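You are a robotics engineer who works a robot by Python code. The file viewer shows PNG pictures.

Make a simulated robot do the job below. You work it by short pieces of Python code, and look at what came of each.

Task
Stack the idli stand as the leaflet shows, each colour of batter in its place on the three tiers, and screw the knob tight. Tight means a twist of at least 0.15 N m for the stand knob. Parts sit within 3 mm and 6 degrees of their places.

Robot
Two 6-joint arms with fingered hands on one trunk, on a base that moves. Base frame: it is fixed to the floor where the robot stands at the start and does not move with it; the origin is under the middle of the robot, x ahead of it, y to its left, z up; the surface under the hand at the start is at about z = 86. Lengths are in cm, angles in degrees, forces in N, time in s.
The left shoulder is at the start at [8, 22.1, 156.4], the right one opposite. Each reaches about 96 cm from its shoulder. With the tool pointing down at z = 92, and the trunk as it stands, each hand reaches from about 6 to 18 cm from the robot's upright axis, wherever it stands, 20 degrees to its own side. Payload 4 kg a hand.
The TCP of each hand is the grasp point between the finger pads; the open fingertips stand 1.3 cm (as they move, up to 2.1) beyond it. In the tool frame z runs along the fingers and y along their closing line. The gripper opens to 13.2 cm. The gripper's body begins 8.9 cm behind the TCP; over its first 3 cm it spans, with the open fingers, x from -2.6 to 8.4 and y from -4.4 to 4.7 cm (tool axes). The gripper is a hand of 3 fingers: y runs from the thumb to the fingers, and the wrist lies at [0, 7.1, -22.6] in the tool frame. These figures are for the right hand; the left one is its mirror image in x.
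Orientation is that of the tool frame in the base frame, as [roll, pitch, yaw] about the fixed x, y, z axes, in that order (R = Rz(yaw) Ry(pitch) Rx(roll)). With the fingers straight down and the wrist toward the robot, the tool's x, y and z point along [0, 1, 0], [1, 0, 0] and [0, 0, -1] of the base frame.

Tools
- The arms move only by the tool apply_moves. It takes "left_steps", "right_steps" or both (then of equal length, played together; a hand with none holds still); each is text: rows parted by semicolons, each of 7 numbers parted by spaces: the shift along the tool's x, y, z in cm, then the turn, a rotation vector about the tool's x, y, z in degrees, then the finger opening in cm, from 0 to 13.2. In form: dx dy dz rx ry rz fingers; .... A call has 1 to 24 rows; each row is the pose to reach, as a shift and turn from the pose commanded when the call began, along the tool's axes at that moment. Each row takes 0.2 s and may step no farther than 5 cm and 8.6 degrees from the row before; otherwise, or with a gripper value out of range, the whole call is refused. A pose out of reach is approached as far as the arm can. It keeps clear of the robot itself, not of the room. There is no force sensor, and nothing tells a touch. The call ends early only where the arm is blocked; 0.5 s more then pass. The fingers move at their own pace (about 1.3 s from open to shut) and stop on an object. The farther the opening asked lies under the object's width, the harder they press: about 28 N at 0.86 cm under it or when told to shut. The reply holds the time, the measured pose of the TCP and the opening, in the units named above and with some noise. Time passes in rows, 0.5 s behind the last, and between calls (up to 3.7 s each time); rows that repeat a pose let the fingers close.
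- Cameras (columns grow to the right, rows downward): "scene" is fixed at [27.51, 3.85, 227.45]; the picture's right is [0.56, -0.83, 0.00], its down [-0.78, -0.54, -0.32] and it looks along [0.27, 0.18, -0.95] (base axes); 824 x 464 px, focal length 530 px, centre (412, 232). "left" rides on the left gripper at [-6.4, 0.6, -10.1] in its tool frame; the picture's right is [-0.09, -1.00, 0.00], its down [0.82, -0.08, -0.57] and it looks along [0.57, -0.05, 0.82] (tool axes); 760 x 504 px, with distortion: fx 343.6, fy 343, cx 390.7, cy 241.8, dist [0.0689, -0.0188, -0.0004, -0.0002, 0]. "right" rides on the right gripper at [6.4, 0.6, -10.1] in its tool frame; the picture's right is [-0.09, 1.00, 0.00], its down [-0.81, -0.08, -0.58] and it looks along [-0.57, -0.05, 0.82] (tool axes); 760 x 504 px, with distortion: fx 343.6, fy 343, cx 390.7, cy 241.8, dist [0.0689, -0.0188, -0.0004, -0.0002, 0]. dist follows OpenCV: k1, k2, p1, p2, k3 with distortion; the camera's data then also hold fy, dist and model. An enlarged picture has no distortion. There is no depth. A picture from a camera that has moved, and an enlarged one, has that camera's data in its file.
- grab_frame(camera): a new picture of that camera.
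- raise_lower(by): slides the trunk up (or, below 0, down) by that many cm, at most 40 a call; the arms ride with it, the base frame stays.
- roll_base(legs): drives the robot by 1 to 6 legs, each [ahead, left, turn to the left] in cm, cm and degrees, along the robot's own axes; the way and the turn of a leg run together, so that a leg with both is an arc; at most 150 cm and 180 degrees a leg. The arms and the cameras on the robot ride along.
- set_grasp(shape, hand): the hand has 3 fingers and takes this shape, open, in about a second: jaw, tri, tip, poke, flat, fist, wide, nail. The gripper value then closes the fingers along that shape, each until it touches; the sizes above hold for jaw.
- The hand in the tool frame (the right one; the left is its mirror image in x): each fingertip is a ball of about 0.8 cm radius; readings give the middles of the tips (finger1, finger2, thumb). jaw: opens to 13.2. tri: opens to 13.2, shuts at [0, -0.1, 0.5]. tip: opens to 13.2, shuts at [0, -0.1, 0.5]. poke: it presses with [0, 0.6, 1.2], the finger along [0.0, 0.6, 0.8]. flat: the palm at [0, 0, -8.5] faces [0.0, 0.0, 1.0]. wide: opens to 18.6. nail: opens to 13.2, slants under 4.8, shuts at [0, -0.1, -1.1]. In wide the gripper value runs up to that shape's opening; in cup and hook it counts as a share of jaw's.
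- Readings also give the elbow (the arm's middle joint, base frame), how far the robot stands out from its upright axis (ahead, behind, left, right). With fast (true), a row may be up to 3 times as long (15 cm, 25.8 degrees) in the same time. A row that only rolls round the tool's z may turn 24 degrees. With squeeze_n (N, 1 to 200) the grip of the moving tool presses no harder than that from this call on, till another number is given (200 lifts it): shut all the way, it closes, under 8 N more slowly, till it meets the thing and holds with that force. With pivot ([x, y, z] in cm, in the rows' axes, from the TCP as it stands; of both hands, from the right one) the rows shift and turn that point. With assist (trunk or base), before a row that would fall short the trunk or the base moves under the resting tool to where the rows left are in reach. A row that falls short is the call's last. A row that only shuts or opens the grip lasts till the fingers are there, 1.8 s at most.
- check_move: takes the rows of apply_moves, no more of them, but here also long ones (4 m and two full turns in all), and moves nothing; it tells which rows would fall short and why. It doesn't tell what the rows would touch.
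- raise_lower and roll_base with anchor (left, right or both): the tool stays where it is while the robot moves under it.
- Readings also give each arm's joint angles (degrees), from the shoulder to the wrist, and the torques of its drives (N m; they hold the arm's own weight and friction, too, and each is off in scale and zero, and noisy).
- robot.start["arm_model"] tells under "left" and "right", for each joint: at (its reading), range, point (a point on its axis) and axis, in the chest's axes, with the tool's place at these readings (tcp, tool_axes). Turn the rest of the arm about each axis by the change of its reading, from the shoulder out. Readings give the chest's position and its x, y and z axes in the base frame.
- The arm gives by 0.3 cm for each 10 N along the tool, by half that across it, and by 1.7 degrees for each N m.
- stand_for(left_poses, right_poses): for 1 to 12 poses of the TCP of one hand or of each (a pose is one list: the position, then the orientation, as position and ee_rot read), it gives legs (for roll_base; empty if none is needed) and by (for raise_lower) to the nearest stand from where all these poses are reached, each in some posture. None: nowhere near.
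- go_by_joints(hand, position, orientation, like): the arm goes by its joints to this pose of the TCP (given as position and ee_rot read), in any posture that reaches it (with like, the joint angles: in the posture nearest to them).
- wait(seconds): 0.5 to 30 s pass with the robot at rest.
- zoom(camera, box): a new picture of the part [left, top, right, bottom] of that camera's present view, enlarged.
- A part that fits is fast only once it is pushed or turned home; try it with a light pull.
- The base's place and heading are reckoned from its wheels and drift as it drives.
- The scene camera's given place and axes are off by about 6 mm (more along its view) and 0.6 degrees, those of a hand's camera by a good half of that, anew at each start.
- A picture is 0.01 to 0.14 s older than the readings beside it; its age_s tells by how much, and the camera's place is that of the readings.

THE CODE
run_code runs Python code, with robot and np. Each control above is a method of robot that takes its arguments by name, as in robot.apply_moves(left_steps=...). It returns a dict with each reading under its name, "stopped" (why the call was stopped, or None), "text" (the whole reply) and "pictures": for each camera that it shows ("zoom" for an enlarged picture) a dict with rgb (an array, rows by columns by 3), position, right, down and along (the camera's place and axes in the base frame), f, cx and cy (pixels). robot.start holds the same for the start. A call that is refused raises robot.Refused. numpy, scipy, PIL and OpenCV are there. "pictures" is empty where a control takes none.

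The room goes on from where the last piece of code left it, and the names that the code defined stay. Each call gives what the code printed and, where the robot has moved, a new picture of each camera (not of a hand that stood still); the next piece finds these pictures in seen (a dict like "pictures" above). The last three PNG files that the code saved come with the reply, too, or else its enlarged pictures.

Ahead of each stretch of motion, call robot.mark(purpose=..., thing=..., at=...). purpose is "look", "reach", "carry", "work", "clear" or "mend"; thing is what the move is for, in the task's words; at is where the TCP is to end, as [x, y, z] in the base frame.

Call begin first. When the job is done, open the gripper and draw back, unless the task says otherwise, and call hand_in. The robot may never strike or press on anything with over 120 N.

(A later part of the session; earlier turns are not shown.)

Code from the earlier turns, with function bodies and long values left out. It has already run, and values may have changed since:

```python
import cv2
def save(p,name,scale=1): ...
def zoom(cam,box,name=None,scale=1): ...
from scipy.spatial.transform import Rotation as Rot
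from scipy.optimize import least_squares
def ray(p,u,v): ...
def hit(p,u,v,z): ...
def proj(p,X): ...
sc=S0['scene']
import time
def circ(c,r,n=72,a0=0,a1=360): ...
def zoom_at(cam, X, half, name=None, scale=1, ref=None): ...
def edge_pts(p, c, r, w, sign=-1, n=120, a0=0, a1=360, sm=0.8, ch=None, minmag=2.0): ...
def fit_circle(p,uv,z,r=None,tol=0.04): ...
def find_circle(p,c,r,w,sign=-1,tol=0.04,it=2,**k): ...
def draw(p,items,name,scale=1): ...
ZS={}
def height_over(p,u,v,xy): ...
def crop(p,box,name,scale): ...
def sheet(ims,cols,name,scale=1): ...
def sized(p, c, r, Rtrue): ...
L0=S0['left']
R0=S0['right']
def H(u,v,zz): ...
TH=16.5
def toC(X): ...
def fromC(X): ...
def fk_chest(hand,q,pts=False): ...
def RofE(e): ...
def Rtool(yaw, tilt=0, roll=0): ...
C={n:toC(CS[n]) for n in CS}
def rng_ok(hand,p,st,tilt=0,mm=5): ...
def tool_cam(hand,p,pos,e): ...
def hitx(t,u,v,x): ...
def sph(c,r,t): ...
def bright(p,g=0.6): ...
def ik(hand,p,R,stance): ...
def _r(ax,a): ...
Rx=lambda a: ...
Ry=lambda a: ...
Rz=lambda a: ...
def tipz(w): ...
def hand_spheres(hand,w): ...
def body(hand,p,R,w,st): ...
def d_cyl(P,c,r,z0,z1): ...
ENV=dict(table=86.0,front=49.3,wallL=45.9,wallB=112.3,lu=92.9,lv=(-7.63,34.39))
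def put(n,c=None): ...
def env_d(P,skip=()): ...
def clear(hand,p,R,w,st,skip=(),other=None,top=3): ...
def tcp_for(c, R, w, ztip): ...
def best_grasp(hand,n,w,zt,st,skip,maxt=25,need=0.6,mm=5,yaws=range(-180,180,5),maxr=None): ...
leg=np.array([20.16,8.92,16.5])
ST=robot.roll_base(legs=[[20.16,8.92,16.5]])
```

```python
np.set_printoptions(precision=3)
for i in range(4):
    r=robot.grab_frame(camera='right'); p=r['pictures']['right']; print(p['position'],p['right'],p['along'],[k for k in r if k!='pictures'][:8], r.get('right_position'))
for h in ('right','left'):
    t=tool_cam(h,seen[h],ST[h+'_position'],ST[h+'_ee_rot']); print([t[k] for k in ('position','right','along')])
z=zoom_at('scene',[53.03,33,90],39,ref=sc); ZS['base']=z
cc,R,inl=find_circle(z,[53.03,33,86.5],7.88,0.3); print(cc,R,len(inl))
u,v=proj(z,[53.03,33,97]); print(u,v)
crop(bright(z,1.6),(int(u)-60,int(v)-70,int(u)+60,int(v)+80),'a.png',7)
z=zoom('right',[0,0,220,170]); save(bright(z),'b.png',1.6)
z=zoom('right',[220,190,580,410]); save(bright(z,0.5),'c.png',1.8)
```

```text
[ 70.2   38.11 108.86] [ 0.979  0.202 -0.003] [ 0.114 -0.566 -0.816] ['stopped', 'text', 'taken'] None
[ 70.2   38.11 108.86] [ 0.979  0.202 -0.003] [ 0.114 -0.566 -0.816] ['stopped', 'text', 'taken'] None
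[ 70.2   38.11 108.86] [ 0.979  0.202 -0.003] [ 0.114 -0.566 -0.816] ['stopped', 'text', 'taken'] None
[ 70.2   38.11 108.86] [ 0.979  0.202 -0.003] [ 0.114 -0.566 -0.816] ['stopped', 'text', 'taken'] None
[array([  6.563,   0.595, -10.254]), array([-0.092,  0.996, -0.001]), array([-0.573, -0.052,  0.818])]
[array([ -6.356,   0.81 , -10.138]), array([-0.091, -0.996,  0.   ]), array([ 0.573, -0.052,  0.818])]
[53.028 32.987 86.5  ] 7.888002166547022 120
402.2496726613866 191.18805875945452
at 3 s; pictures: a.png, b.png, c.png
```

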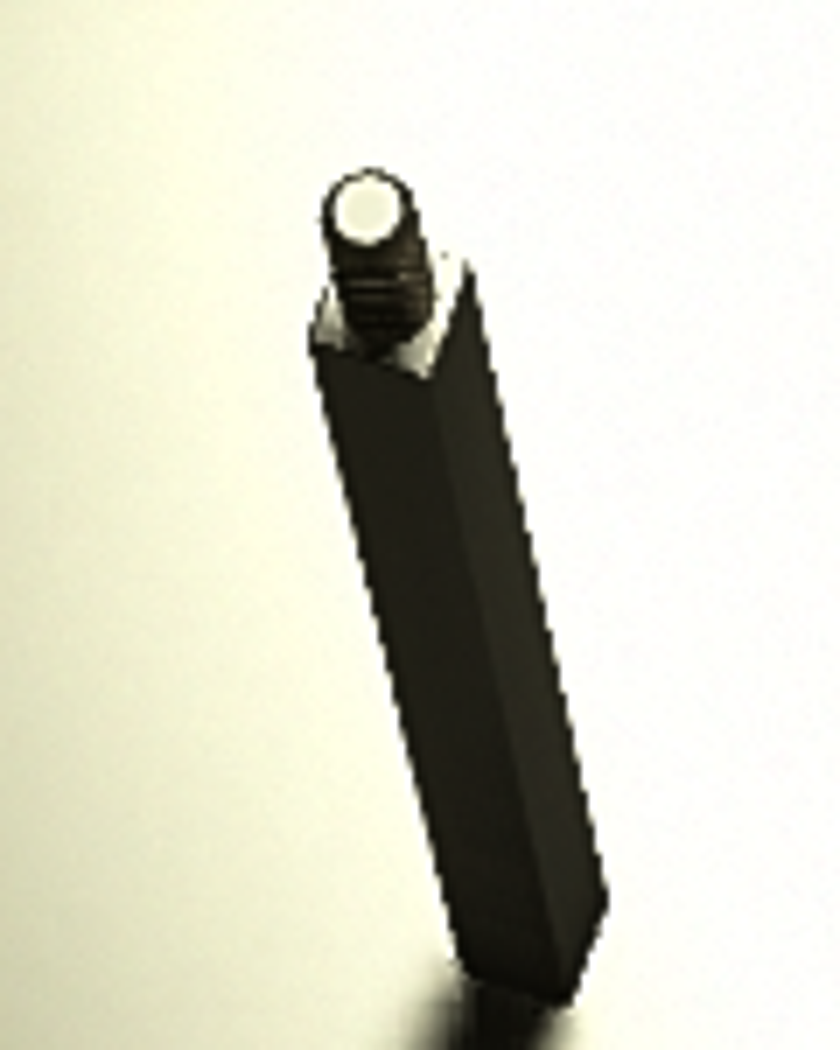

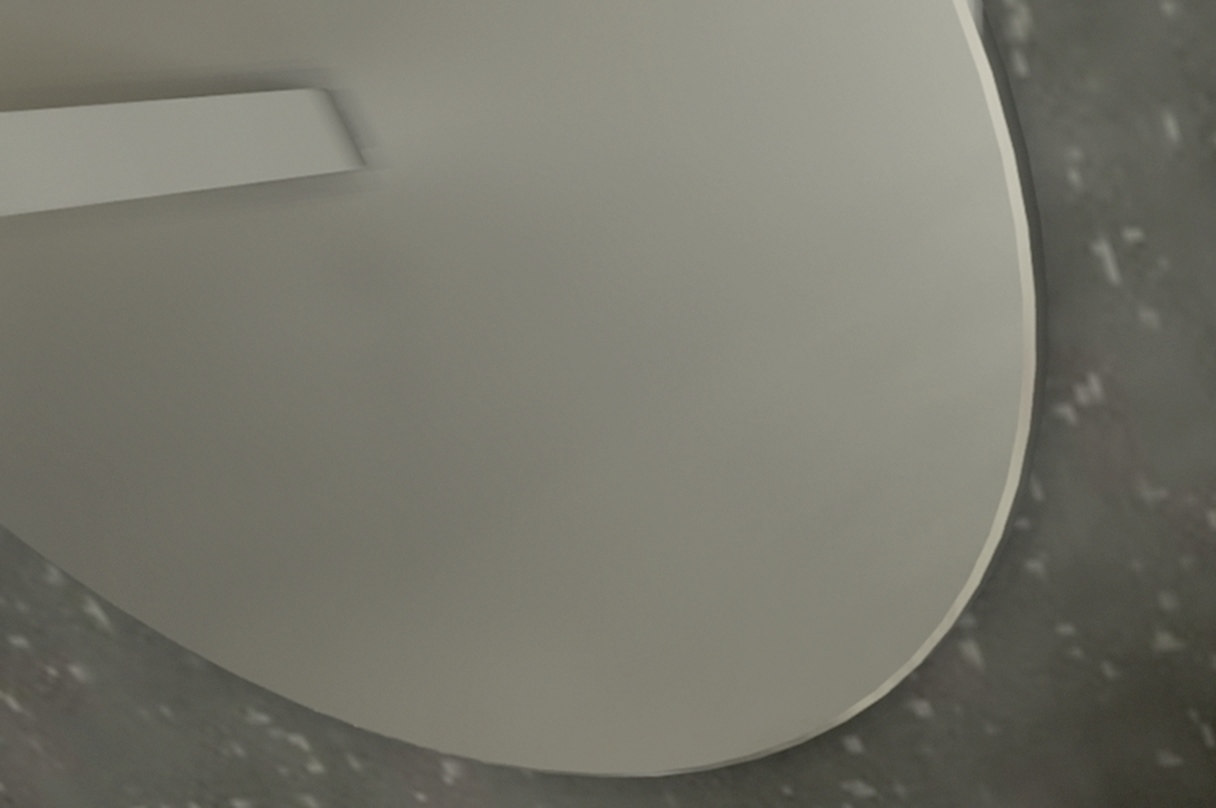

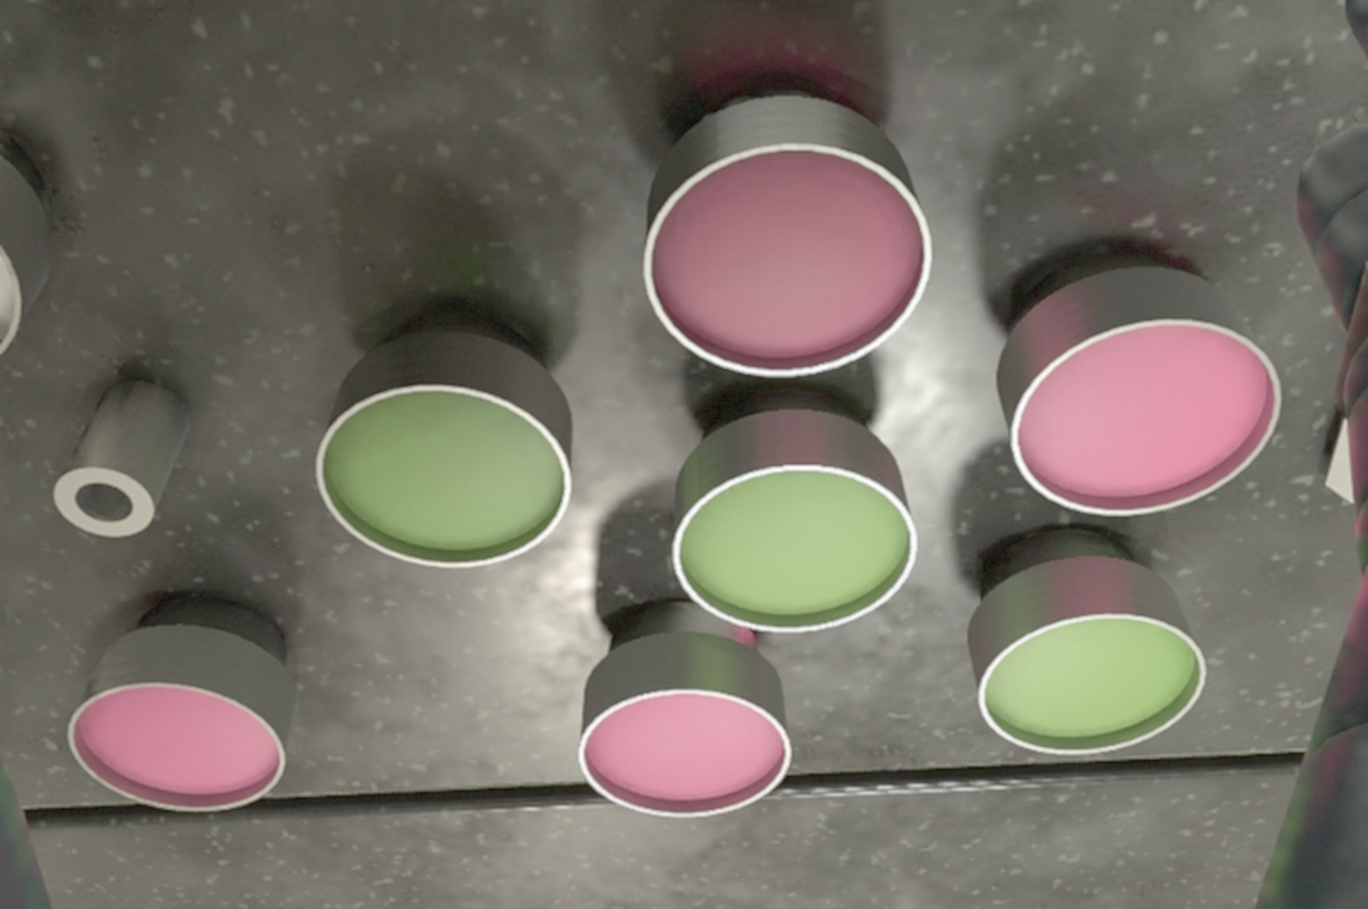

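```python
RC=Rz(-TH)
CAL={k:np.zeros(6) for k in ('scene','left','right')}   # rotvec (deg) and shift (cm), camera axes
def cal(p,cam,x=None,extra=None):
    x=CAL[cam] if x is None else x
    M=RC@np.stack([p['right'],p['down'],p['along']],1); U,_,V=np.linalg.svd(M); M=U@V; o=RC@np.array(p['position'])
    o=o+M@x[3:]; M=M@Rot.from_rotvec(np.radians(x[:3])).as_matrix()
    if extra is not None: o,M=extra(o,M)
    q=dict(p); q['position']=o; q['right'],q['down'],q['along']=M.T; q['raw']=p; q['cam']=cam
    return q
def grab(cam): return cal(robot.grab_frame(camera=cam)['pictures'][cam],cam)
def zat(cam,X,half,ref=None):
    ref=grab(cam) if ref is None else ref
    return cal(zoom_at(cam,X,half,ref=ref),cam)
RAD=dict(cup=2.65,sp=1.05,bore=0.615,plate=8.69,hole=2.226,base=7.888)
OBS=[]
def nopic(p): return {k:v for k,v in p.items() if k!='rgb'}
def observe(cam,name,c,kind,gid,ref=None,w=0.45,add=True,sign=None,minn=35,margin=1.25,tol=None,**k):
    ref=grab(cam) if ref is None else ref; r=RAD[kind]
    uv=proj(ref,circ(c,r+w)); Hh,Ww=ref['rgb'].shape[:2]
    lo=np.maximum(uv.min(0),0); hi=np.minimum(uv.max(0),[Ww,Hh])
    if (hi<=lo).any(): return None
    half=max((hi[1]-lo[1])/2,(hi[0]-lo[0])/2*Hh/Ww)*margin; half=min(max(half,Hh/12+0.5),Hh/2-1); hw=half*Ww/Hh
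    u,v=(lo+hi)/2; u=np.clip(u,hw,Ww-hw); v=np.clip(v,half,Hh-half)
    z=cal(zoom(cam,[int(round(u-hw)),int(round(v-half)),int(round(u+hw)),int(round(v+half))]),cam)
    sign=(1 if kind in('hole','bore') else -1) if sign is None else sign
    tol=(0.03 if r>2 else 0.015) if tol is None else tol
    try: cc,R,inl=find_circle(z,c,r,w,sign=sign,tol=tol,it=3,minmag=k.pop('minmag',1),sm=0.8 if cam=='scene' else 1.2,**k)
    except Exception as e: return None
    ok=len(inl)>=minn and abs(R/r-1)<0.08
    o=dict(cam=cam,name=name,kind=kind,gid=gid,pic=nopic(z['raw']),uv=inl,c=cc,R=R,z=z,ok=ok)
    if add and ok: OBS.append(o)
    return o
def show(obs,name,cols=4,scale=0.5):
    ims=[cv2.resize(draw(bright(o['z'],0.7),[(o['uv'],(255,0,0))],None),(760,504)) for o in obs if o is not None]
    if ims: sheet(ims,min(cols,len(ims)),name,scale)
def kind_of(n): return 'cup' if n[0] in 'gpw' else 'sp' if n[0]=='s' else 'plate' if n[0]=='P' else n
HA=dict(P1=44.87,P2=64.85,P3=-5.15)
def holes(n): return [C[n]+5.292*np.array([np.cos(np.radians(HA[n]+90*i)),np.sin(np.radians(HA[n]+90*i)),0]) for i in range(4)]
scC=cal(sc,'scene')
# scene observations (from the earlier enlargements where the arms now hide things)
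def obs_from(z,cam,name,c,kind,gid,w=0.3):
    z=cal(z,cam); cc,R,inl=find_circle(z,c,RAD[kind],w,sign=1 if kind in('hole','bore') else -1,tol=0.03,it=2,minmag=1)
    o=dict(cam=cam,name=name,kind=kind,gid=gid,pic=nopic(z['raw']),uv=inl,c=cc,R=R,z=z,ok=True); OBS.append(o); return o
for n in ['P1','P2','P3','base','g1','g2','g3','g4','p1','p2','w1','w2','w3','w4','s1','s2','s3']:
    obs_from(ZS[n],'scene',n,C[n],kind_of(n),'S')
for n in ['P1','P2','P3']:
    for i,hc in enumerate(holes(n)):
        if n=='P3' and i==3: continue
        obs_from(ZS[n],'scene',f'{n}h{i}',hc,'hole','S')
oo=[]
ref=grab('right')
for n in ['P3','p4','p1','g4','g3','g2','p2','p3','s3']:
    o=observe('right',n,C[n],kind_of(n),'R1',ref,w=0.7 if n[0]!='s' else 0.5); oo.append(o); print(n,o['c']-C[n],round(o['R'],3),len(o['uv']),o['ok'])
o=observe('right','P3h3',holes('P3')[3],'hole','R1',ref,w=0.7); oo.append(o); print(o['c']-holes('P3')[3],o['R'],len(o['uv']))
ref=grab('left')
for n,c,kd in [('P2',C['P2'],'plate'),('s1',C['s1'],'sp')]+[(f'P2h{i}',holes('P2')[i],'hole') for i in (1,2,3)]:
    o=observe('left',n,c,kd,'L1',ref,w=0.6); oo.append(o); print(n,o['c']-c,round(o['R'],3),len(o['uv']),o['ok'])
show(oo,'a.png')
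```

```text
P3 [-0.41  -0.186  0.   ] 8.601 64 True
p4 [-0.503 -0.259  0.   ] 2.665 120 True
p1 [-0.432 -0.266  0.   ] 2.669 120 True
g4 [-0.526 -0.272  0.   ] 2.672 120 True
g3 [-0.481 -0.316  0.   ] 2.673 120 True
g2 [-0.434 -0.412  0.   ] 2.681 120 True
p2 [-0.514 -0.427  0.   ] 2.687 120 True
p3 [-0.59  -0.326  0.   ] 2.684 119 True
s3 [-0.099  0.243  0.   ] 1.036 120 True
[-0.401 -0.115  0.   ] 2.2161802252914677 120
P2 [-0.405  0.284  0.   ] 8.71 66 True
s1 [-0.384  0.14   0.   ] 1.041 120 True
P2h1 [-0.411  0.281  0.   ] 2.239 99 True
P2h2 [-0.392  0.277  0.   ] 2.234 74 True
P2h3 [-0.404  0.277  0.   ] 2.23 120 True
at 3 s; pictures: a.png
```

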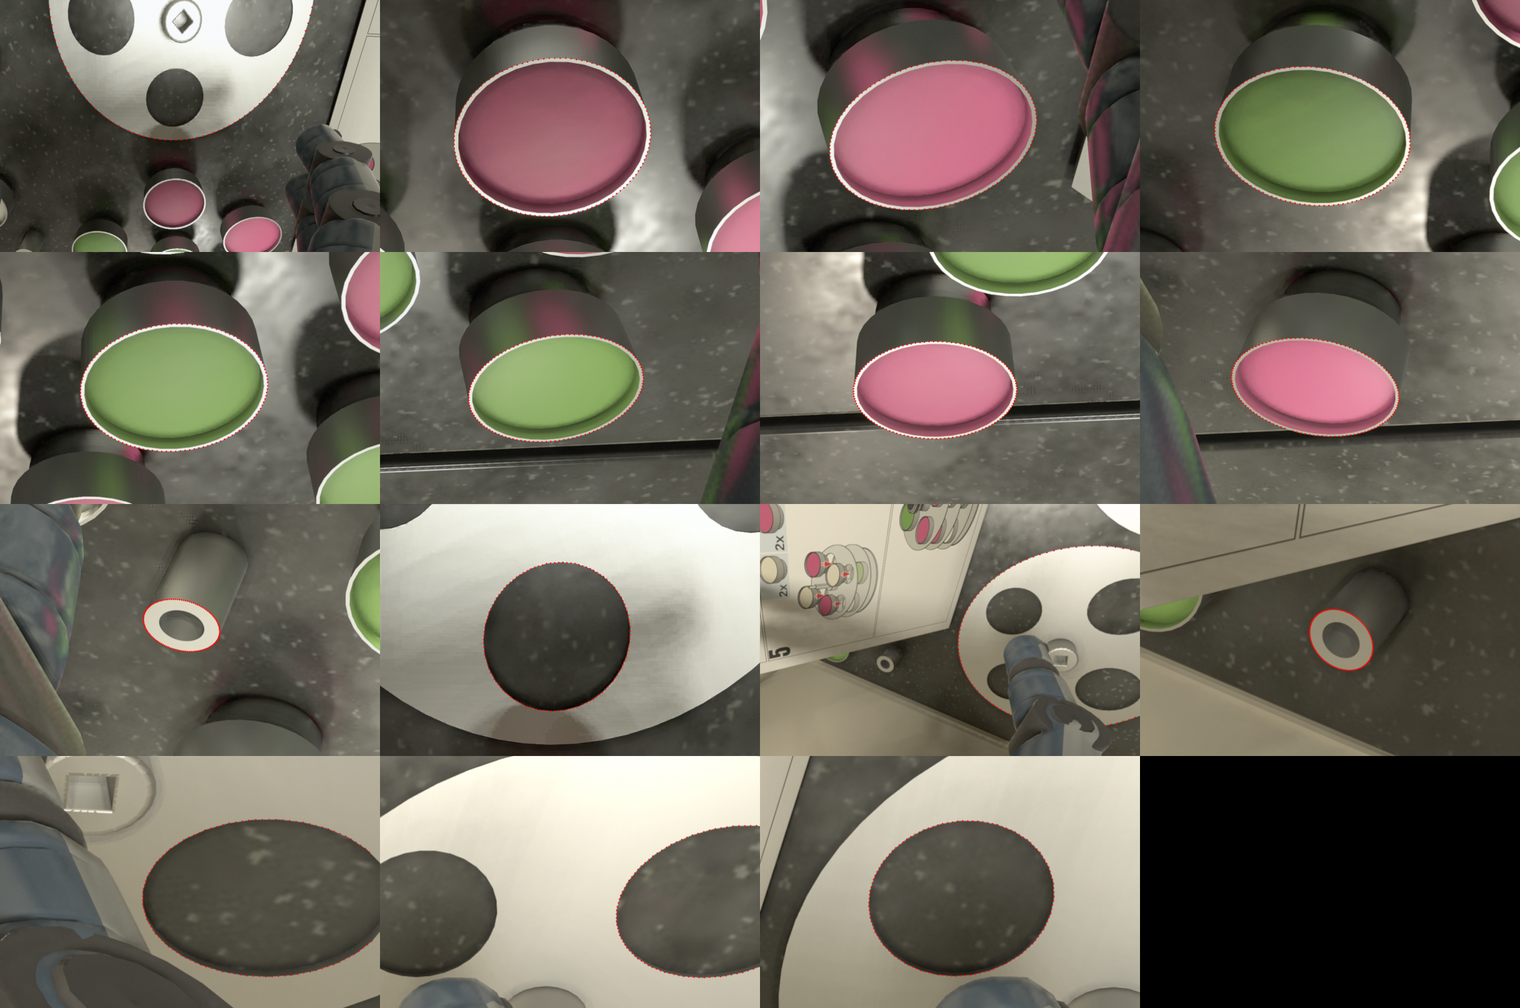

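```python
for n in ['P3','g4','g3','p1','p4']: 
    o=obs_from(L0,'left',n,C[n]+[-0.25,0.15,0],kind_of(n),'L0',w=0.3)
for i,hc in enumerate(holes('P3')): obs_from(L0,'left',f'P3h{i}',hc+[-0.2,0.15,0],'hole','L0',w=0.3)
for n in ['p3','w4','w3']: obs_from(R0,'right',n,C[n]+[-0.4,-0.1,0],'cup','R0',w=0.3)
oo=[observe('right','base',C['base']+[-0.4,-0.2,0],'base','R1',w=0.25,add=False)]
ZK=dict(cup=89.0,sp=88.6,plate=86.2,base=86.5)
EPOCH={'L0':0,'R0':0}
def bundle(verbose=True,sig_t=0.03,sig_r=0.05,obs=None):
    obs=OBS if obs is None else obs
    names=sorted({o['name'].split('h')[0] for o in obs}); gids=sorted({o['gid'] for o in obs}-{'S'})
    idx={}; x0=[]; sg=[]; mu=[]
    def add(k,v,s,m=None):
        v=np.atleast_1d(v); idx[k]=slice(len(x0),len(x0)+len(v)); x0.extend(v); sg.extend(np.broadcast_to(s,v.shape)); mu.extend(v if m is None else np.broadcast_to(m,v.shape))
    add('scene',CAL['scene'],[.7]*3+[.9,.9,1.3],0)
    for h in ('left','right'): add(h,CAL[h],[.35]*3+[.3]*3,0)
    add('ep0',np.zeros(3),[.5,.5,.5])
    for g in gids: add('g'+g,np.zeros(6),[sig_r]*3+[sig_t]*3)
    for n in names:
        add('o'+n,C[n][:2],50)
        if n[0]=='P': add('a'+n,HA[n],50)
    for k in ZK: add('z'+k,ZK[k],5)
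    for k in RAD: add('r'+k,RAD[k],0.5)
    add('hr',5.292,1); add('bias',np.zeros(3),0.4)
    x0=np.array(x0); sg=np.array(sg); mu=np.array(mu)
    sub=[o['uv'][np.linspace(0,len(o['uv'])-1,min(20,len(o['uv']))).astype(int)] for o in obs]
    def one(o,uv,x):
        g=o['gid']
        def extra(p,M):
            if g=='S': return p,M
            d=x[idx['g'+g]]; p=p+d[3:]; M=Rot.from_rotvec(np.radians(d[:3])).as_matrix()@M
            if EPOCH.get(g,1)==0: e=x[idx['ep0']]; p=Rz(e[2])@p+[e[0],e[1],0]; M=Rz(e[2])@M
            return p,M
        q=cal(o['pic'],o['cam'],x[idx[o['cam']]],extra)
        n=o['name'].split('h')[0]; c=x[idx['o'+n]]
        if o['kind']=='hole':
            a=np.radians(x[idx['a'+n]][0]+90*int(o['name'][-1])); c=c+x[idx['hr']][0]*np.array([np.cos(a),np.sin(a)])
        z=x[idx['z'+kind_of(n)]][0]; r=x[idx['r'+o['kind']]][0]
        P=hit(q,uv[:,0],uv[:,1],z); d=P[:,:2]-c; L=np.linalg.norm(d,axis=1)
        dist=np.linalg.norm(P-q['position'],axis=1).mean(); pxs=dist/q['f']
        b=x[idx['bias']][['scene','left','right'].index(o['cam'])]*pxs*(-1 if o['kind'] in('hole','bore') else 1)
        return (L-r-b)/np.hypot(pxs*0.8,0.008)
    def f(x): return np.concatenate([one(o,uv,x) for o,uv in zip(obs,sub)]+[(x-mu)/sg])
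    s=least_squares(f,x0,x_scale=np.minimum(sg,0.3),max_nfev=12); x=s.x
    sd=np.sqrt(np.diag(np.linalg.inv(s.jac.T@s.jac)))
    for k in CAL: CAL[k]=x[idx[k]].copy()
    for k in ZK: ZK[k]=x[idx['z'+k]][0]
    for k in RAD: RAD[k]=x[idx['r'+k]][0]
    for n in names:
        if n in FIXED: continue
        put(n,[*x[idx['o'+n]],ZK[kind_of(n)]])
        if n[0]=='P': HA[n]=x[idx['a'+n]][0]
    if verbose:
        for k in idx:
            if k[0]!='o' or verbose>1: print(k,x[idx[k]],'+-',sd[idx[k]])
        print('worst',sorted([(round(float(np.sqrt((one(o,uv,x)**2).mean())),2),o['name'],o['gid']) for o,uv in zip(obs,sub)])[-6:])
    return x,idx
FIXED=set()
t0=time.time(); bundle(2); print(time.time()-t0)
```

```text
scene [ 0.001  0.137 -0.07  -0.525  0.289  0.076] +- [0.079 0.097 0.209 0.342 0.321 1.036]
left [ 0.154 -0.106 -0.127  0.091 -0.148  0.016] +- [0.127 0.125 0.171 0.215 0.211 0.214]
right [ 0.378  0.071 -0.113  0.087  0.016 -0.159] +- [0.059 0.137 0.183 0.208 0.208 0.213]
ep0 [-0.107 -0.11   0.189] +- [0.195 0.229 0.077]
gL0 [ 0.021  0.021 -0.018 -0.008  0.019 -0.023] +- [0.045 0.046 0.048 0.028 0.028 0.026]
gL1 [-0.017 -0.03   0.018  0.012 -0.017  0.021] +- [0.045 0.046 0.048 0.028 0.028 0.025]
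gR0 [-0.028 -0.01   0.01   0.007 -0.019  0.036] +- [0.048 0.048 0.048 0.028 0.028 0.026]
gR1 [ 0.032  0.017 -0.007 -0.012  0.017 -0.035] +- [0.048 0.048 0.048 0.028 0.028 0.026]
oP1 [64.472 35.403] +- [0.252 0.251]
aP1 [44.902] +- [0.231]
oP2 [82.63  33.379] +- [0.215 0.237]
aP2 [64.908] +- [0.223]
oP3 [80.406 15.216] +- [0.208 0.21 ]
aP3 [-5.076] +- [0.228]
obase [59.903 16.631] +- [1.072 0.673]
og1 [104.919  39.674] +- [0.297 0.282]
og2 [ 86.42  -11.102] +- [0.243 0.322]
og3 [79.467 -5.838] +- [0.229 0.289]
og4 [72.197 -3.068] +- [0.234 0.275]
op1 [86.584 -2.547] +- [0.229 0.273]
op2 [ 76.569 -13.087] +- [0.244 0.333]
op3 [ 63.937 -11.832] +- [0.274 0.33 ]
op4 [79.485  1.938] +- [0.218 0.25 ]
os1 [97.676 40.017] +- [0.262 0.275]
os2 [106.443 -11.893] +- [0.319 0.342]
os3 [64.554 -3.61 ] +- [0.259 0.283]
ow1 [ 99.838 -13.341] +- [0.289 0.344]
ow2 [62.515  3.116] +- [0.26  0.253]
ow3 [56.442 -6.344] +- [0.3   0.304]
ow4 [ 54.241 -14.454] +- [0.323 0.354]
zcup [89.092] +- [0.287]
zsp [88.598] +- [0.29]
zplate [86.04] +- [0.304]
zbase [86.402] +- [4.37]
rcup [2.64] +- [0.021]
rsp [1.045] +- [0.009]
rbore [0.615] +- [0.5]
rplate [8.676] +- [0.07]
rhole [2.24] +- [0.018]
rbase [7.87] +- [0.247]
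hr [5.288] +- [0.042]
bias [0.252 0.518 0.287] +- [0.056 0.069 0.118]
worst [(0.29, 'P3h3', 'R1'), (0.29, 'p1', 'L0'), (0.3, 'w1', 'S'), (0.31, 'p4', 'R1'), (0.38, 'p4', 'L0'), (0.47, 'w4', 'S')]
11.010528564453125
at 3 s; pictures: 078_zoom.png
```

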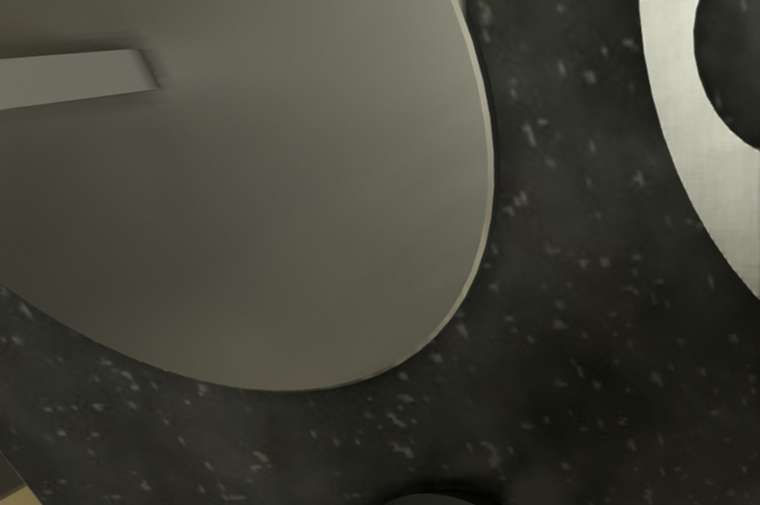

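```python
ref=grab('right')
z=zat('right',C['p3']-[0,0,1.5],42,ref); c=C['p3']
im1=draw(bright(z,0.5),[(proj(z,circ(c,2.64,60)),(255,0,0)),(proj(z,circ(c-[0,0,1.7],2.64,60,30,170)),(0,255,0)),(proj(z,circ(c-[0,0,3.2],2.1,60,30,170)),(0,128,255))],None)
z=zat('right',C['s3']-[0,0,1.3],42,ref); c=C['s3']
im2=draw(bright(z,0.5),[(proj(z,circ(c,1.045,40)),(255,0,0)),(proj(z,circ(c-[0,0,2.7],1.045,20,30,200)),(0,255,0))],None)
z=zat('right',C['knob']-[0,0,1.3],50,ref)
im3=bright(z,0.45)['rgb']
z=zat('left',C['P2']+[0,0,1],45); c=C['P2']
im4=draw(bright(z,1.0),[(proj(z,circ(c,1.2,40)),(255,0,0)),(proj(z,circ(c+[0,0,1.95],1.05,40)),(0,255,0))],None)
sheet([im1,im2,im3,im4],2,'a.png')

R00=np.array([[0,1,0],[1,0,0],[0,0,-1.]])
def ytr(R):
    a=Rot.from_matrix(R00.T@R).as_euler('ZYX',degrees=True); return np.array([-a[0],a[1],a[2]])
MOUNT={}
for h,sg in (('right',1),('left',-1)):
    al=np.array([-0.573*sg,-0.052,0.818]); al/=np.linalg.norm(al); ri=np.array([-0.0913,0.9958*sg,0]); ri-=al*(ri@al); ri/=np.linalg.norm(ri)
    MOUNT[h]=(np.array([6.4*sg,0.6,-10.1]),np.stack([ri,np.cross(al,ri),al],1))
def tool_of(raw,h):
    M=RC@np.stack([raw['right'],raw['down'],raw['along']],1); U,_,V=np.linalg.svd(M); R=U@V@MOUNT[h][1].T
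    return RC@np.array(raw['position'])-R@MOUNT[h][0],R
def meas(h): return tool_of(robot.grab_frame(camera=h)['pictures'][h],h)
def stance(r=None):
    r=ST if r is None else r; x,y,hd=r['robot x, y, heading']; c=toC([x,y,0]); return (c[0],c[1],hd-TH,r['chest position'][2])
CMD={}; GW={'left':13.2,'right':13.2}
for h in ('left','right'):
    p,R=meas(h); CMD[h]=np.r_[p,ytr(R)]; print(h,CMD[h],toC(ST[h+'_position']),ytr(RC@RofE(ST[h+'_ee_rot'])))
print(stance())
def path(s0,wps,vmax=4.4,wmax=7.8,acc=1.6,v_end=0.5):
    # wps: (state7, speed cm/row, corner radius); returns rows of [x,y,z,yaw,tilt,roll,opening]
    P=[np.array(s0,float)]+[np.array(w[0],float) for w in wps]; sp=[w[1] for w in wps]; rad=[w[2] for w in wps]
    def dist(a,b): return max(np.linalg.norm(a[:3]-b[:3]),np.linalg.norm(a[3:6]-b[3:6])*vmax/wmax,abs(a[6]-b[6])*0.3,1e-6)
    D=[];V=[]; cur=P[0]
    for i in range(1,len(P)):
        L=dist(P[i-1],P[i])
        if i<len(P)-1 and rad[i-1]>0:
            L2=dist(P[i],P[i+1]); ra=min(rad[i-1],L*(0.9 if i==1 else 0.5)); rb=min(rad[i-1],L2*(0.9 if i==len(P)-2 else 0.5))
            a=P[i]+(P[i-1]-P[i])*ra/L; b=P[i]+(P[i+1]-P[i])*rb/L2
        else: a=b=P[i]
        for t in np.linspace(0,1,60,endpoint=False): D.append(cur+(a-cur)*t); V.append(sp[i-1])
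        if a is not b:
            for t in np.linspace(0,1,40,endpoint=False): D.append((1-t)**2*a+2*t*(1-t)*P[i]+t*t*b); V.append(sp[i-1]*(1-t)+sp[i]*t)
        cur=b
    D.append(P[-1]); V.append(sp[-1]); D=np.array(D); V=np.minimum(np.array(V,float),vmax)
    ds=np.array([dist(D[i],D[i+1]) for i in range(len(D)-1)])
    V[0]=min(V[0],0.7); V[-1]=min(V[-1],v_end)
    for i in range(1,len(V)): V[i]=min(V[i],np.sqrt(V[i-1]**2+2*acc*ds[i-1]))
    for i in range(len(V)-2,-1,-1): V[i]=min(V[i],np.sqrt(V[i+1]**2+2*acc*ds[i]))
    T=np.r_[0,np.cumsum(ds/((V[1:]+V[:-1])/2))]
    return T,D
def rows_of(TD,n=None):
    T,D=TD; n=int(np.ceil(T[-1]-0.05)) if n is None else n; n=max(n,1)
    return np.stack([np.interp(np.linspace(0,T[-1],n+1)[1:],T,D[:,k]) for k in range(7)],1)
def now(h): return np.r_[CMD[h],GW[h]]
def pose(s): return np.array(s[:3]),Rtool(*s[3:6])
def text(h,rows):
    p0,R0=pose(CMD[h]); out=[]
    for s in rows:
        p,R=pose(s); out.append(' '.join(f'{v:.3f}' for v in [*(R0.T@(p-p0)),*Rot.from_matrix(R0.T@R).as_rotvec(degrees=True),np.clip(s[6],0,13.2)]))
    return '; '.join(out)
HELD={'left':None,'right':None}   # spheres in the tool frame
def audit(rows,skip=(),every=1,st=None,wfix=None):
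    st=stance() if st is None else st
    n=max(len(v) for v in rows.values())
    for h,rr in rows.items():
        oth='left' if h=='right' else 'right'; worst={}; mm=(999,0); qs=[]
        for i in range(0,n,every):
            so=rows[oth][i] if oth in rows else now(oth); Po=body(oth,*pose(so),so[6],st)[0]
            p,R=pose(rr[i]); o,L=clear(h,p,R,rr[i][6] if wfix is None else wfix,st,skip,other=Po,top=4); qs.append(o['q'])
            if HELD[h] is not None:
                Hs=np.c_[HELD[h][:,:3]@R.T+p,HELD[h][:,3]]; L=L+[(round(float(v.min()),2),k,'held') for k,v in env_d(Hs,skip).items()]
            if o['margin']<mm[0]: mm=(round(o['margin'],1),i,np.round(o['q']))
            for d,k,l in L:
                if k not in worst or d<worst[k][0]: worst[k]=(d,k,l,i)
        print(h,len(rr),'rows; joint margin',mm,'max step',np.abs(np.diff(qs,axis=0)).max().round(0) if len(qs)>1 else 0,'\n   ',sorted(worst.values())[:5])
LOG=[]
def go(rows,**kw):
    global ST
    n=max(len(v) for v in rows.values()); k=int(np.ceil(n/24)); cuts=np.linspace(0,n,k+1).round().astype(int)
    for a,b in zip(cuts[:-1],cuts[1:]):
        r=robot.apply_moves(**{h+'_steps':text(h,rr[a:b]) for h,rr in rows.items()},**kw); ST=r
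        for h,rr in rows.items(): CMD[h]=rr[b-1][:6].copy(); GW[h]=rr[b-1][6]
        if r['stopped']: print('STOPPED',r['stopped']); print(r['text']); break
    for h in rows:
        p,R=meas(h); pc,Rc=pose(CMD[h]); e=p-pc; er=Rot.from_matrix(R@Rc.T).as_rotvec(degrees=True); LOG.append((h,CMD[h].copy(),e,er))
        print(h,'t',r['t'],'at',p,ytr(R),'err',e,er,'grip',r[h+'_grip_width'],r[h+'_fingertips'],'chest',r['chest position'][2])
    return r
def mark(purpose,thing,s): robot.mark(purpose=purpose,thing=thing,at=[round(float(x),1) for x in fromC(s[:3])])
ENV['table']=85.87
st=stance()
for tl_ in (-22,):
    for nm,c,zt in [('s3',C['s3'],87.4),('top',C['base'],107.5),('seat',C['base'],87.9)]:
        print(nm,[(yw,int(ik('right',tcp_for(c,Rtool(yw,tl_),2,zt),Rtool(yw,tl_),st)['margin'])) for yw in range(-180,180,15)])
for tl_ in (20,):
    for nm,c,zt in [('P1',C['P1'],87.4),('top',C['base'],107),('seat',C['base'],90.5)]:
        print(nm,[(yw,int(ik('left',tcp_for(c,Rtool(yw,tl_),2,zt),Rtool(yw,tl_),st)['margin'])) for yw in range(-180,180,15)])
```

```text
left [ 93.593  28.675 103.428   0.396  -0.065 -28.596] [ 93.427  28.624 103.29 ] [  0.4  -0.1 -28.6]
right [77.539 10.176 98.777  0.367 -0.132  0.197] [77.549 10.018 98.62 ] [ 0.4 -0.1  0.2]
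(np.float64(21.01177284677084), np.float64(6.114114967491508), 0.3000000000000007, 156.36)
s3 [(-180, -3), (-165, 10), (-150, 27), (-135, 40), (-120, 37), (-105, 29), (-90, 21), (-75, 15), (-60, 9), (-45, 4), (-30, 0), (-15, -2), (0, -4), (15, -5), (30, -4), (45, 0), (60, 4), (75, 12), (90, 23), (105, 35), (120, 48), (135, 40), (150, 28), (165, 23)]
top [(-180, 27), (-165, 25), (-150, 7), (-135, -7), (-120, 6), (-105, 18), (-90, 16), (-75, 8), (-60, 0), (-45, -6), (-30, -14), (-15, -20), (0, -26), (15, -31), (30, -34), (45, -33), (60, -30), (75, -24), (90, -16), (105, -6), (120, 3), (135, 14), (150, 25), (165, 27)]
seat [(-180, 29), (-165, 25), (-150, -2), (-135, 10), (-120, 27), (-105, 40), (-90, 31), (-75, 22), (-60, 13), (-45, 6), (-30, 1), (-15, -1), (0, -1), (15, 0), (30, 4), (45, 2), (60, 1), (75, 4), (90, 9), (105, 17), (120, 26), (135, 38), (150, 51), (165, 39)]
P1 [(-180, 28), (-165, 11), (-150, -2), (-135, 24), (-120, 30), (-105, 42), (-90, 47), (-75, 34), (-60, 22), (-45, 12), (-30, 4), (-15, -1), (0, -4), (15, -6), (30, -6), (45, -4), (60, 0), (75, 3), (90, 8), (105, 14), (120, 21), (135, 29), (150, 38), (165, 40)]
top [(-180, 8), (-165, 12), (-150, 12), (-135, 13), (-120, 15), (-105, 7), (-90, -3), (-75, -14), (-60, -23), (-45, -31), (-30, -37), (-15, -40), (0, -40), (15, -37), (30, -31), (45, -25), (60, -17), (75, -10), (90, -2), (105, 5), (120, 14), (135, 18), (150, 7), (165, -6)]
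seat [(-180, 1), (-165, 28), (-150, 35), (-135, 40), (-120, 41), (-105, 27), (-90, 15), (-75, 5), (-60, -2), (-45, -8), (-30, -12), (-15, -13), (0, -13), (15, -11), (30, -7), (45, -2), (60, 3), (75, 9), (90, 17), (105, 25), (120, 34), (135, 36), (150, 23), (165, 6)]
at 3 s; pictures: a.png
```

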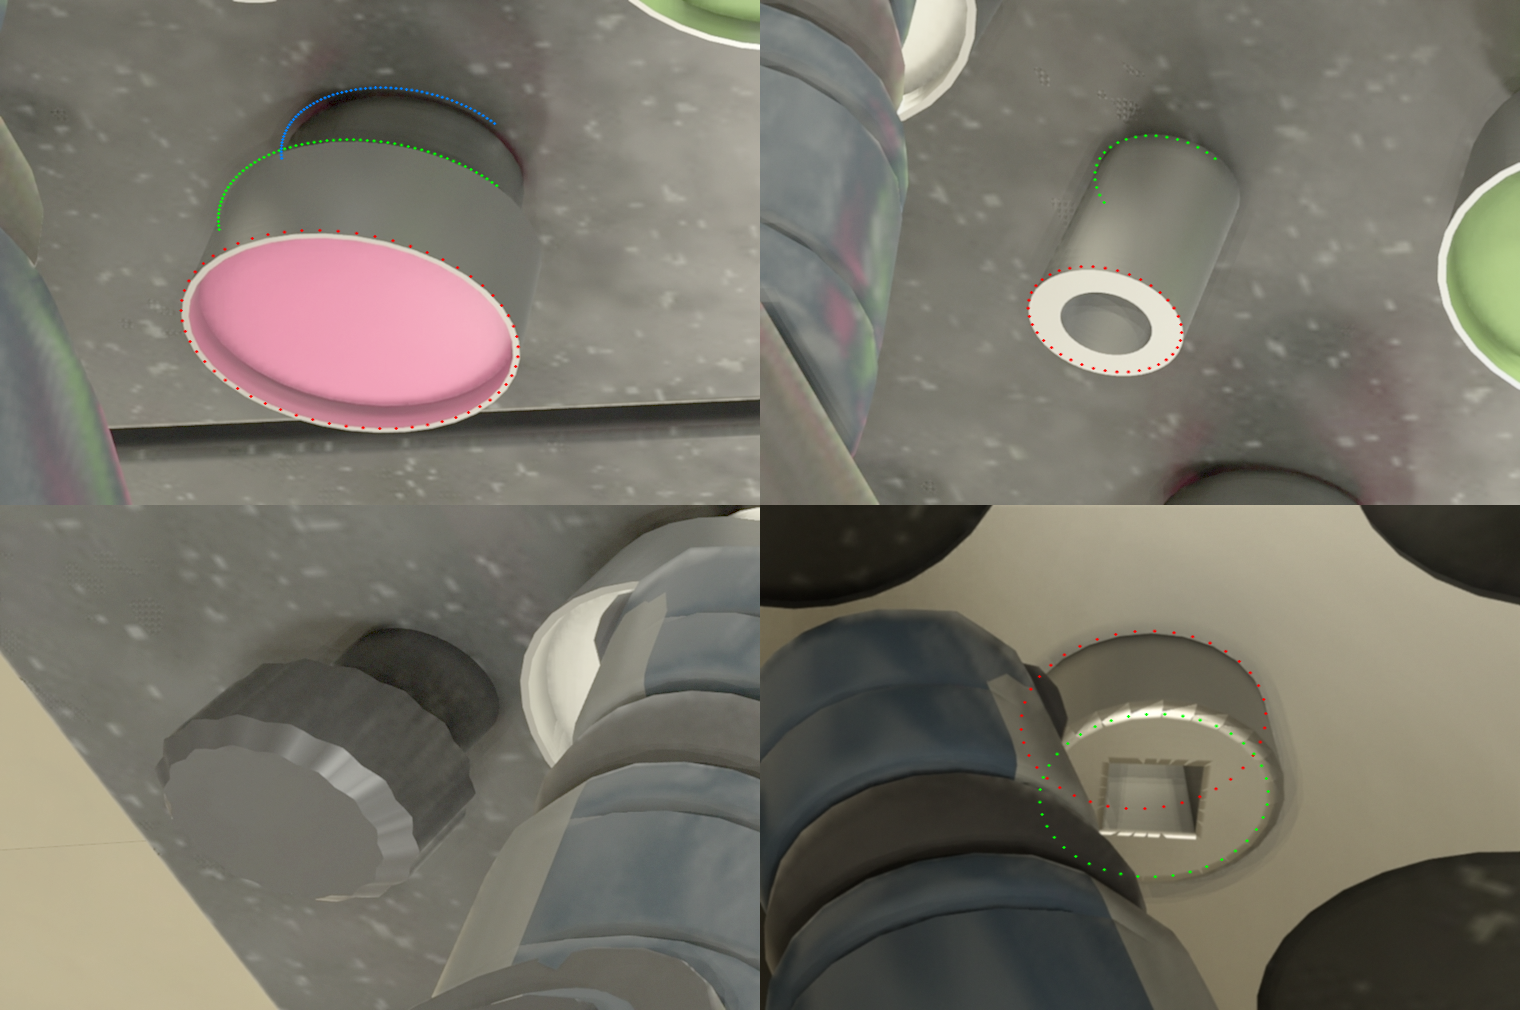

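```python
def S_(c,ztip,yaw,tilt=0,roll=0,w=3.6,wg=None):
    R=Rtool(yaw,tilt,roll); return np.r_[tcp_for(c,R,w if wg is None else wg,ztip),yaw,tilt,roll,w]
def both(**td):
    n=max(len(rows_of(v)) for v in td.values()); return {h:rows_of(v,n) for h,v in td.items()}
def check(rows):
    n=max(len(v) for v in rows.values())
    r=robot.check_move(**{h+'_steps':text(h,rr[np.unique(np.linspace(0,n-1,min(n,24)).round().astype(int))]) for h,rr in rows.items()}); print(r['text'][:600])
put('knob',[*(C['knob'][:2]+[-0.33,0.07]),89.2])
preR=S_(C['s3'],92.5,-100,-22,0,3.8,1.7)
midR=now('right')*0.5+preR*0.5; midR[2]=97.5; midR[5]=-12; midR[4]=-6
preL=S_(C['P1'],93,-120,20,0,4.2,2.0)
midL=now('left')*0.5+preL*0.5; midL[2]=99; midL[5]=-24; midL[1]=31;midL[4]=14
rows=both(right=path(now('right'),[(midR,4.4,8),(preR,4.4,0)]),left=path(now('left'),[(midL,4.4,10),(preL,4.4,0)]))
audit(rows); check(rows)
```

```text
right 19 rows; joint margin (np.float64(-2.7), 1, array([ -25.,   37.,    0.,   48.,   20., -118.,   35.])) max step 7.0 
    [(2.87, 's3', 'tip', 18), (2.95, 'w2', 'tip', 17), (3.12, 'p3', 'tip', 18), (3.78, 'g4', 'tip', 14), (4.42, 'w3', 'tip', 18)]
left 19 rows; joint margin (np.float64(7.4), 3, array([   1.,   26.,    0.,   72.,  -10., -108.,  -24.])) max step 8.0 
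    [(3.83, 'leaflet', 'tip', 0), (3.92, 'P1', 'tip', 18), (3.96, 'wallL', 'cam', 18), (5.65, 'table', 'tip', 18), (6.4, 'otherarm', 'cam', 2)]
right hand would fall short: row 2, 3, 4, 5, 6 (row 2: joint 5 at its end (1 is at the shoulder); short by 0.9 cm and 4.0 degrees; another posture of the arm reaches the last pose; with assist the robot looks for a place from which the rows are in reach)
left fingertips at the last pose, as now bent (base frame): [[48.7, 45.3, 93.0], [50.9, 44.7, 93.9], [53.2, 59.5, 93.5]]
right fingertips at the last pose, as now bent (base frame): [[64.9, 7.4, 92.3], [62.7, 7.2, 93.2], [62.2, 22.1, 92.8]]
at 3 s; pictures: scene
```

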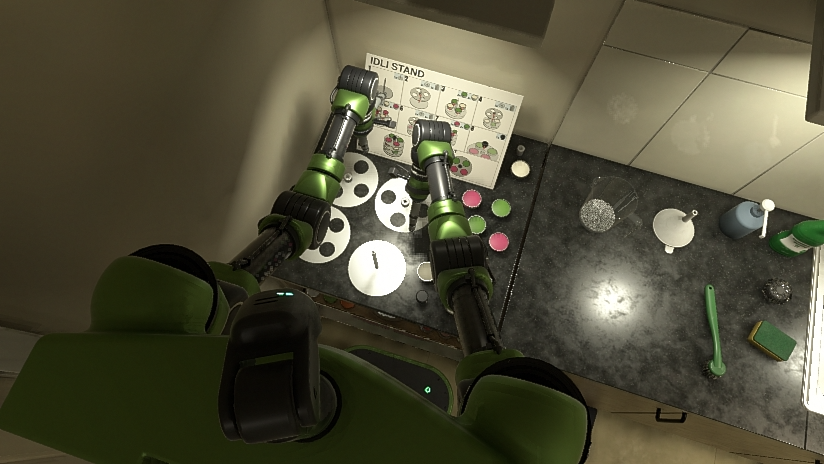

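```python
midR=np.array([74.5,4.5,95.5,-48,-3,-14,8.5])
rows=both(right=path(now('right'),[(midR,4.4,8),(preR,4.4,0)]),left=path(now('left'),[(midL,4.4,10),(preL,4.4,0)]))
audit(rows); check(rows)
print([round(ik('right',*pose(s),stance())['q'][5]) for s in rows['right']])
```

```text
right 19 rows; joint margin (np.float64(-1.8), 0, array([ -25.,   40.,    0.,   42.,   18., -117.,   30.])) max step 6.0 
    [(2.86, 'w2', 'tip', 16), (2.87, 'g4', 'tip', 14), (2.87, 's3', 'tip', 18), (3.12, 'p3', 'tip', 18), (4.42, 'w3', 'tip', 18)]
left 19 rows; joint margin (np.float64(7.4), 3, array([   1.,   26.,    0.,   72.,  -10., -108.,  -24.])) max step 8.0 
    [(3.83, 'leaflet', 'tip', 0), (3.92, 'P1', 'tip', 18), (3.96, 'wallL', 'cam', 18), (5.65, 'table', 'tip', 18), (6.07, 'otherarm', 'cam', 2)]
every row is in reach
left fingertips at the last pose, as now bent (base frame): [[48.7, 45.3, 93.0], [50.9, 44.7, 93.9], [53.2, 59.5, 93.5]]
right fingertips at the last pose, as now bent (base frame): [[64.9, 7.4, 92.3], [62.7, 7.2, 93.2], [62.2, 22.1, 92.8]]
[-117, -117, -116, -114, -112, -109, -107, -105, -103, -102, -101, -101, -100, -99, -98, -97, -96, -95, -95]
at 3 s; pictures: scene
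```

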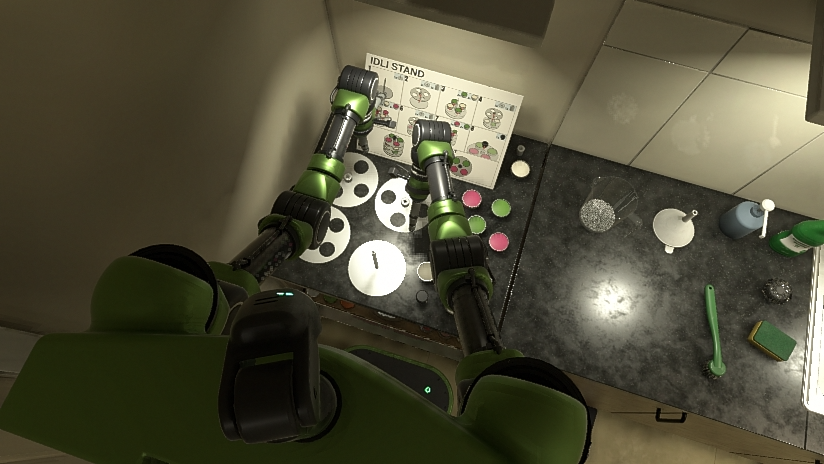

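```python
mark('reach','first spacer and first plate',preR)
r=go(rows); print(r['right_joint angles'],ik('right',*pose(preR),stance())['q'])
```

```text
right t 7.9 at [64.78  -3.795 93.301] [-100.046  -22.036    0.151] err [-0.091 -0.129  0.004] [ 0.144  0.011 -0.102] grip 3.84 [[1.2, 2.68, 0.51], [-1.17, 2.75, 0.49], [-0.04, -2.77, 0.41]] chest 156.46
left t 7.9 at [64.139 35.386 93.744] [-120.081   19.798   -0.061] err [-0.063 -0.173 -0.112] [ 0.051  0.204 -0.102] grip 4.19 [[-1.18, 2.9, 0.47], [1.2, 2.9, 0.48], [-0.07, -2.98, 0.38]] chest 156.46
[-4.6, 7.7, 0.0, 79.3, 44.3, -94.2, 113.4] [ -4.9     7.076   0.     80.536  43.917 -94.659 114.134]
at 8 s; pictures: scene, right, left
```

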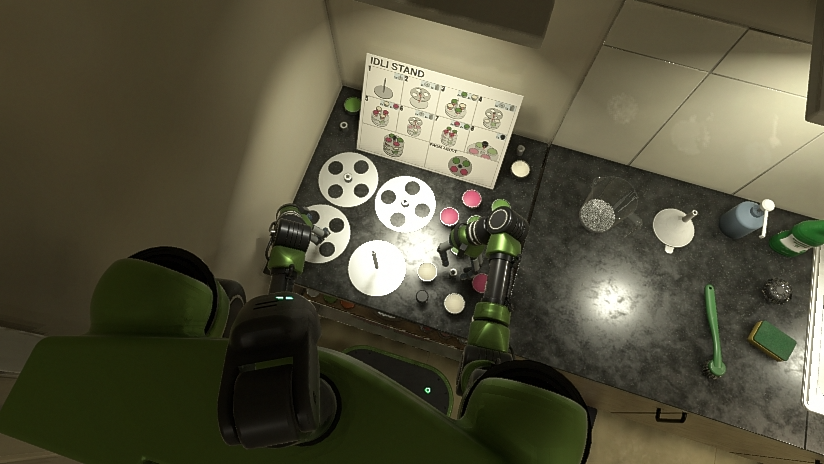

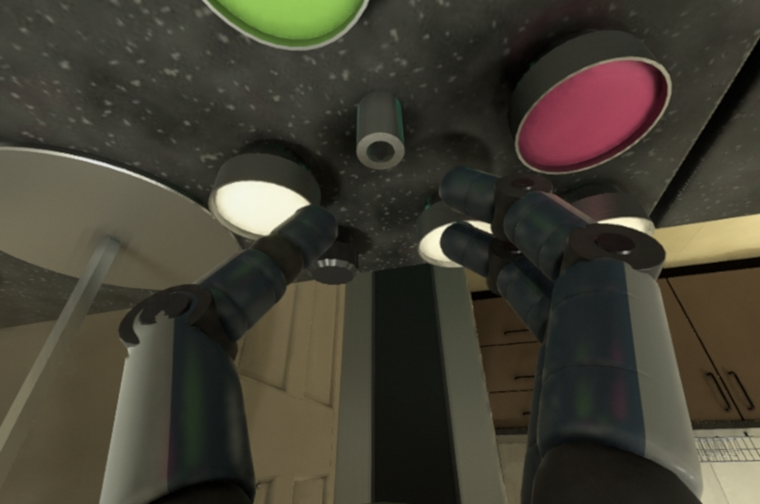

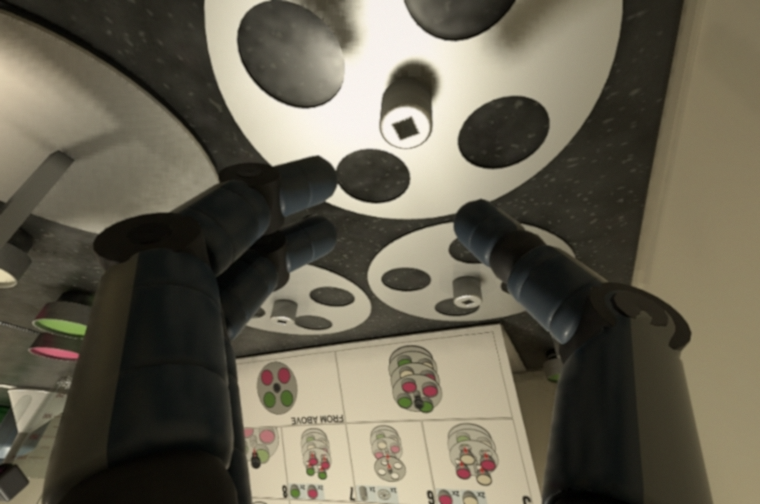

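```python
def tipz(w): return 0.47
def in_tool(p,h):
    t,R=tool_of(p['raw'],h); q=dict(p); q['position']=R.T@(p['position']-t)
    for k in ('right','down','along'): q[k]=R.T@p[k]
    return q
oo=[]
ref=grab('right')
for n in ['s3','p3','w2','g4']:
    o=observe('right',n,C[n],kind_of(n),'R2',ref,w=0.4); oo.append(o); print(n,o['c']-C[n],round(o['R'],3),len(o['uv']),o['ok'])
tr=in_tool(ref,'right')
for nm,uv,x in [('f distal',(522,185),2.15),('f mid',(615,243),2.3),('f mid outer',(665,255),2.3),('thumb joint',(165,312),1.1),('thumb jo',(120,335),1.1),('f low outer',(697,440),1.6),('th low',(103,490),0.3)]:
    print(nm,hitx(tr,*uv,x))
refL=grab('left')
for n,c,kd in [('P1',C['P1'],'plate'),('P2',C['P2'],'plate'),('P3',C['P3'],'plate')]+[(f'P1h{i}',holes('P1')[i],'hole') for i in range(4)]+[(f'P2h{i}',holes('P2')[i],'hole') for i in (2,)]:
    o=observe('left',n,c,kd,'L2',refL,w=0.4); oo.append(o)
    if o: print(n,o['c']-c,round(o['R'],3),len(o['uv']),o['ok'])
for n in ['P3','p4','p1']:
    o=observe('scene',n,C[n],kind_of(n),'S',w=0.3); oo.append(o); print(n,o['c']-C[n],round(o['R'],3),len(o['uv']),o['ok'])
show(oo,'a.png')
draw(bright(tr),[(sph(c,0.8,tr),(255,0,0)) for c in ST['right_fingertips']],'b.png',2)
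tl=in_tool(refL,'left'); draw(bright(tl),[(sph(c,0.8,tl),(255,0,0)) for c in ST['left_fingertips']],'c.png',2)
```

```text
s3 [-0.465  0.198  0.   ] 1.059 115 True
p3 [-0.504  0.096  0.   ] 2.679 120 True
w2 [-0.166  0.135  0.   ] 2.245 53 False
g4 [-0.316  0.089  0.   ] 2.432 32 False
f distal [ 2.15   3.82  -1.779]
f mid [ 2.3    4.578 -4.789]
f mid outer [ 2.3    5.172 -5.234]
thumb joint [ 1.1   -4.896 -4.597]
thumb jo [ 1.1   -5.512 -5.188]
f low outer [ 1.6    4.057 -7.978]
th low [ 0.3   -4.501 -7.735]
P1 [-0.02  0.4   0.  ] 8.667 66 True
P2 [-0.057  0.416  0.   ] 8.688 87 True
P3 [-0.08  0.47  0.  ] 8.676 69 True
P1h0 [-0.045  0.402  0.   ] 2.227 120 True
P1h1 [-0.021  0.398  0.   ] 2.225 45 True
P1h2 [-0.022  0.429  0.   ] 2.225 100 True
P1h3 [-0.043  0.429  0.   ] 2.227 112 True
P2h2 [-0.071  0.436  0.   ] 2.223 120 True
P3 [0.003 0.003 0.   ] 8.685 120 True
p4 [-0.009  0.007  0.   ] 2.657 120 True
p1 [-0.002  0.003  0.   ] 2.654 120 True
at 8 s; pictures: a.png, b.png, c.png
```

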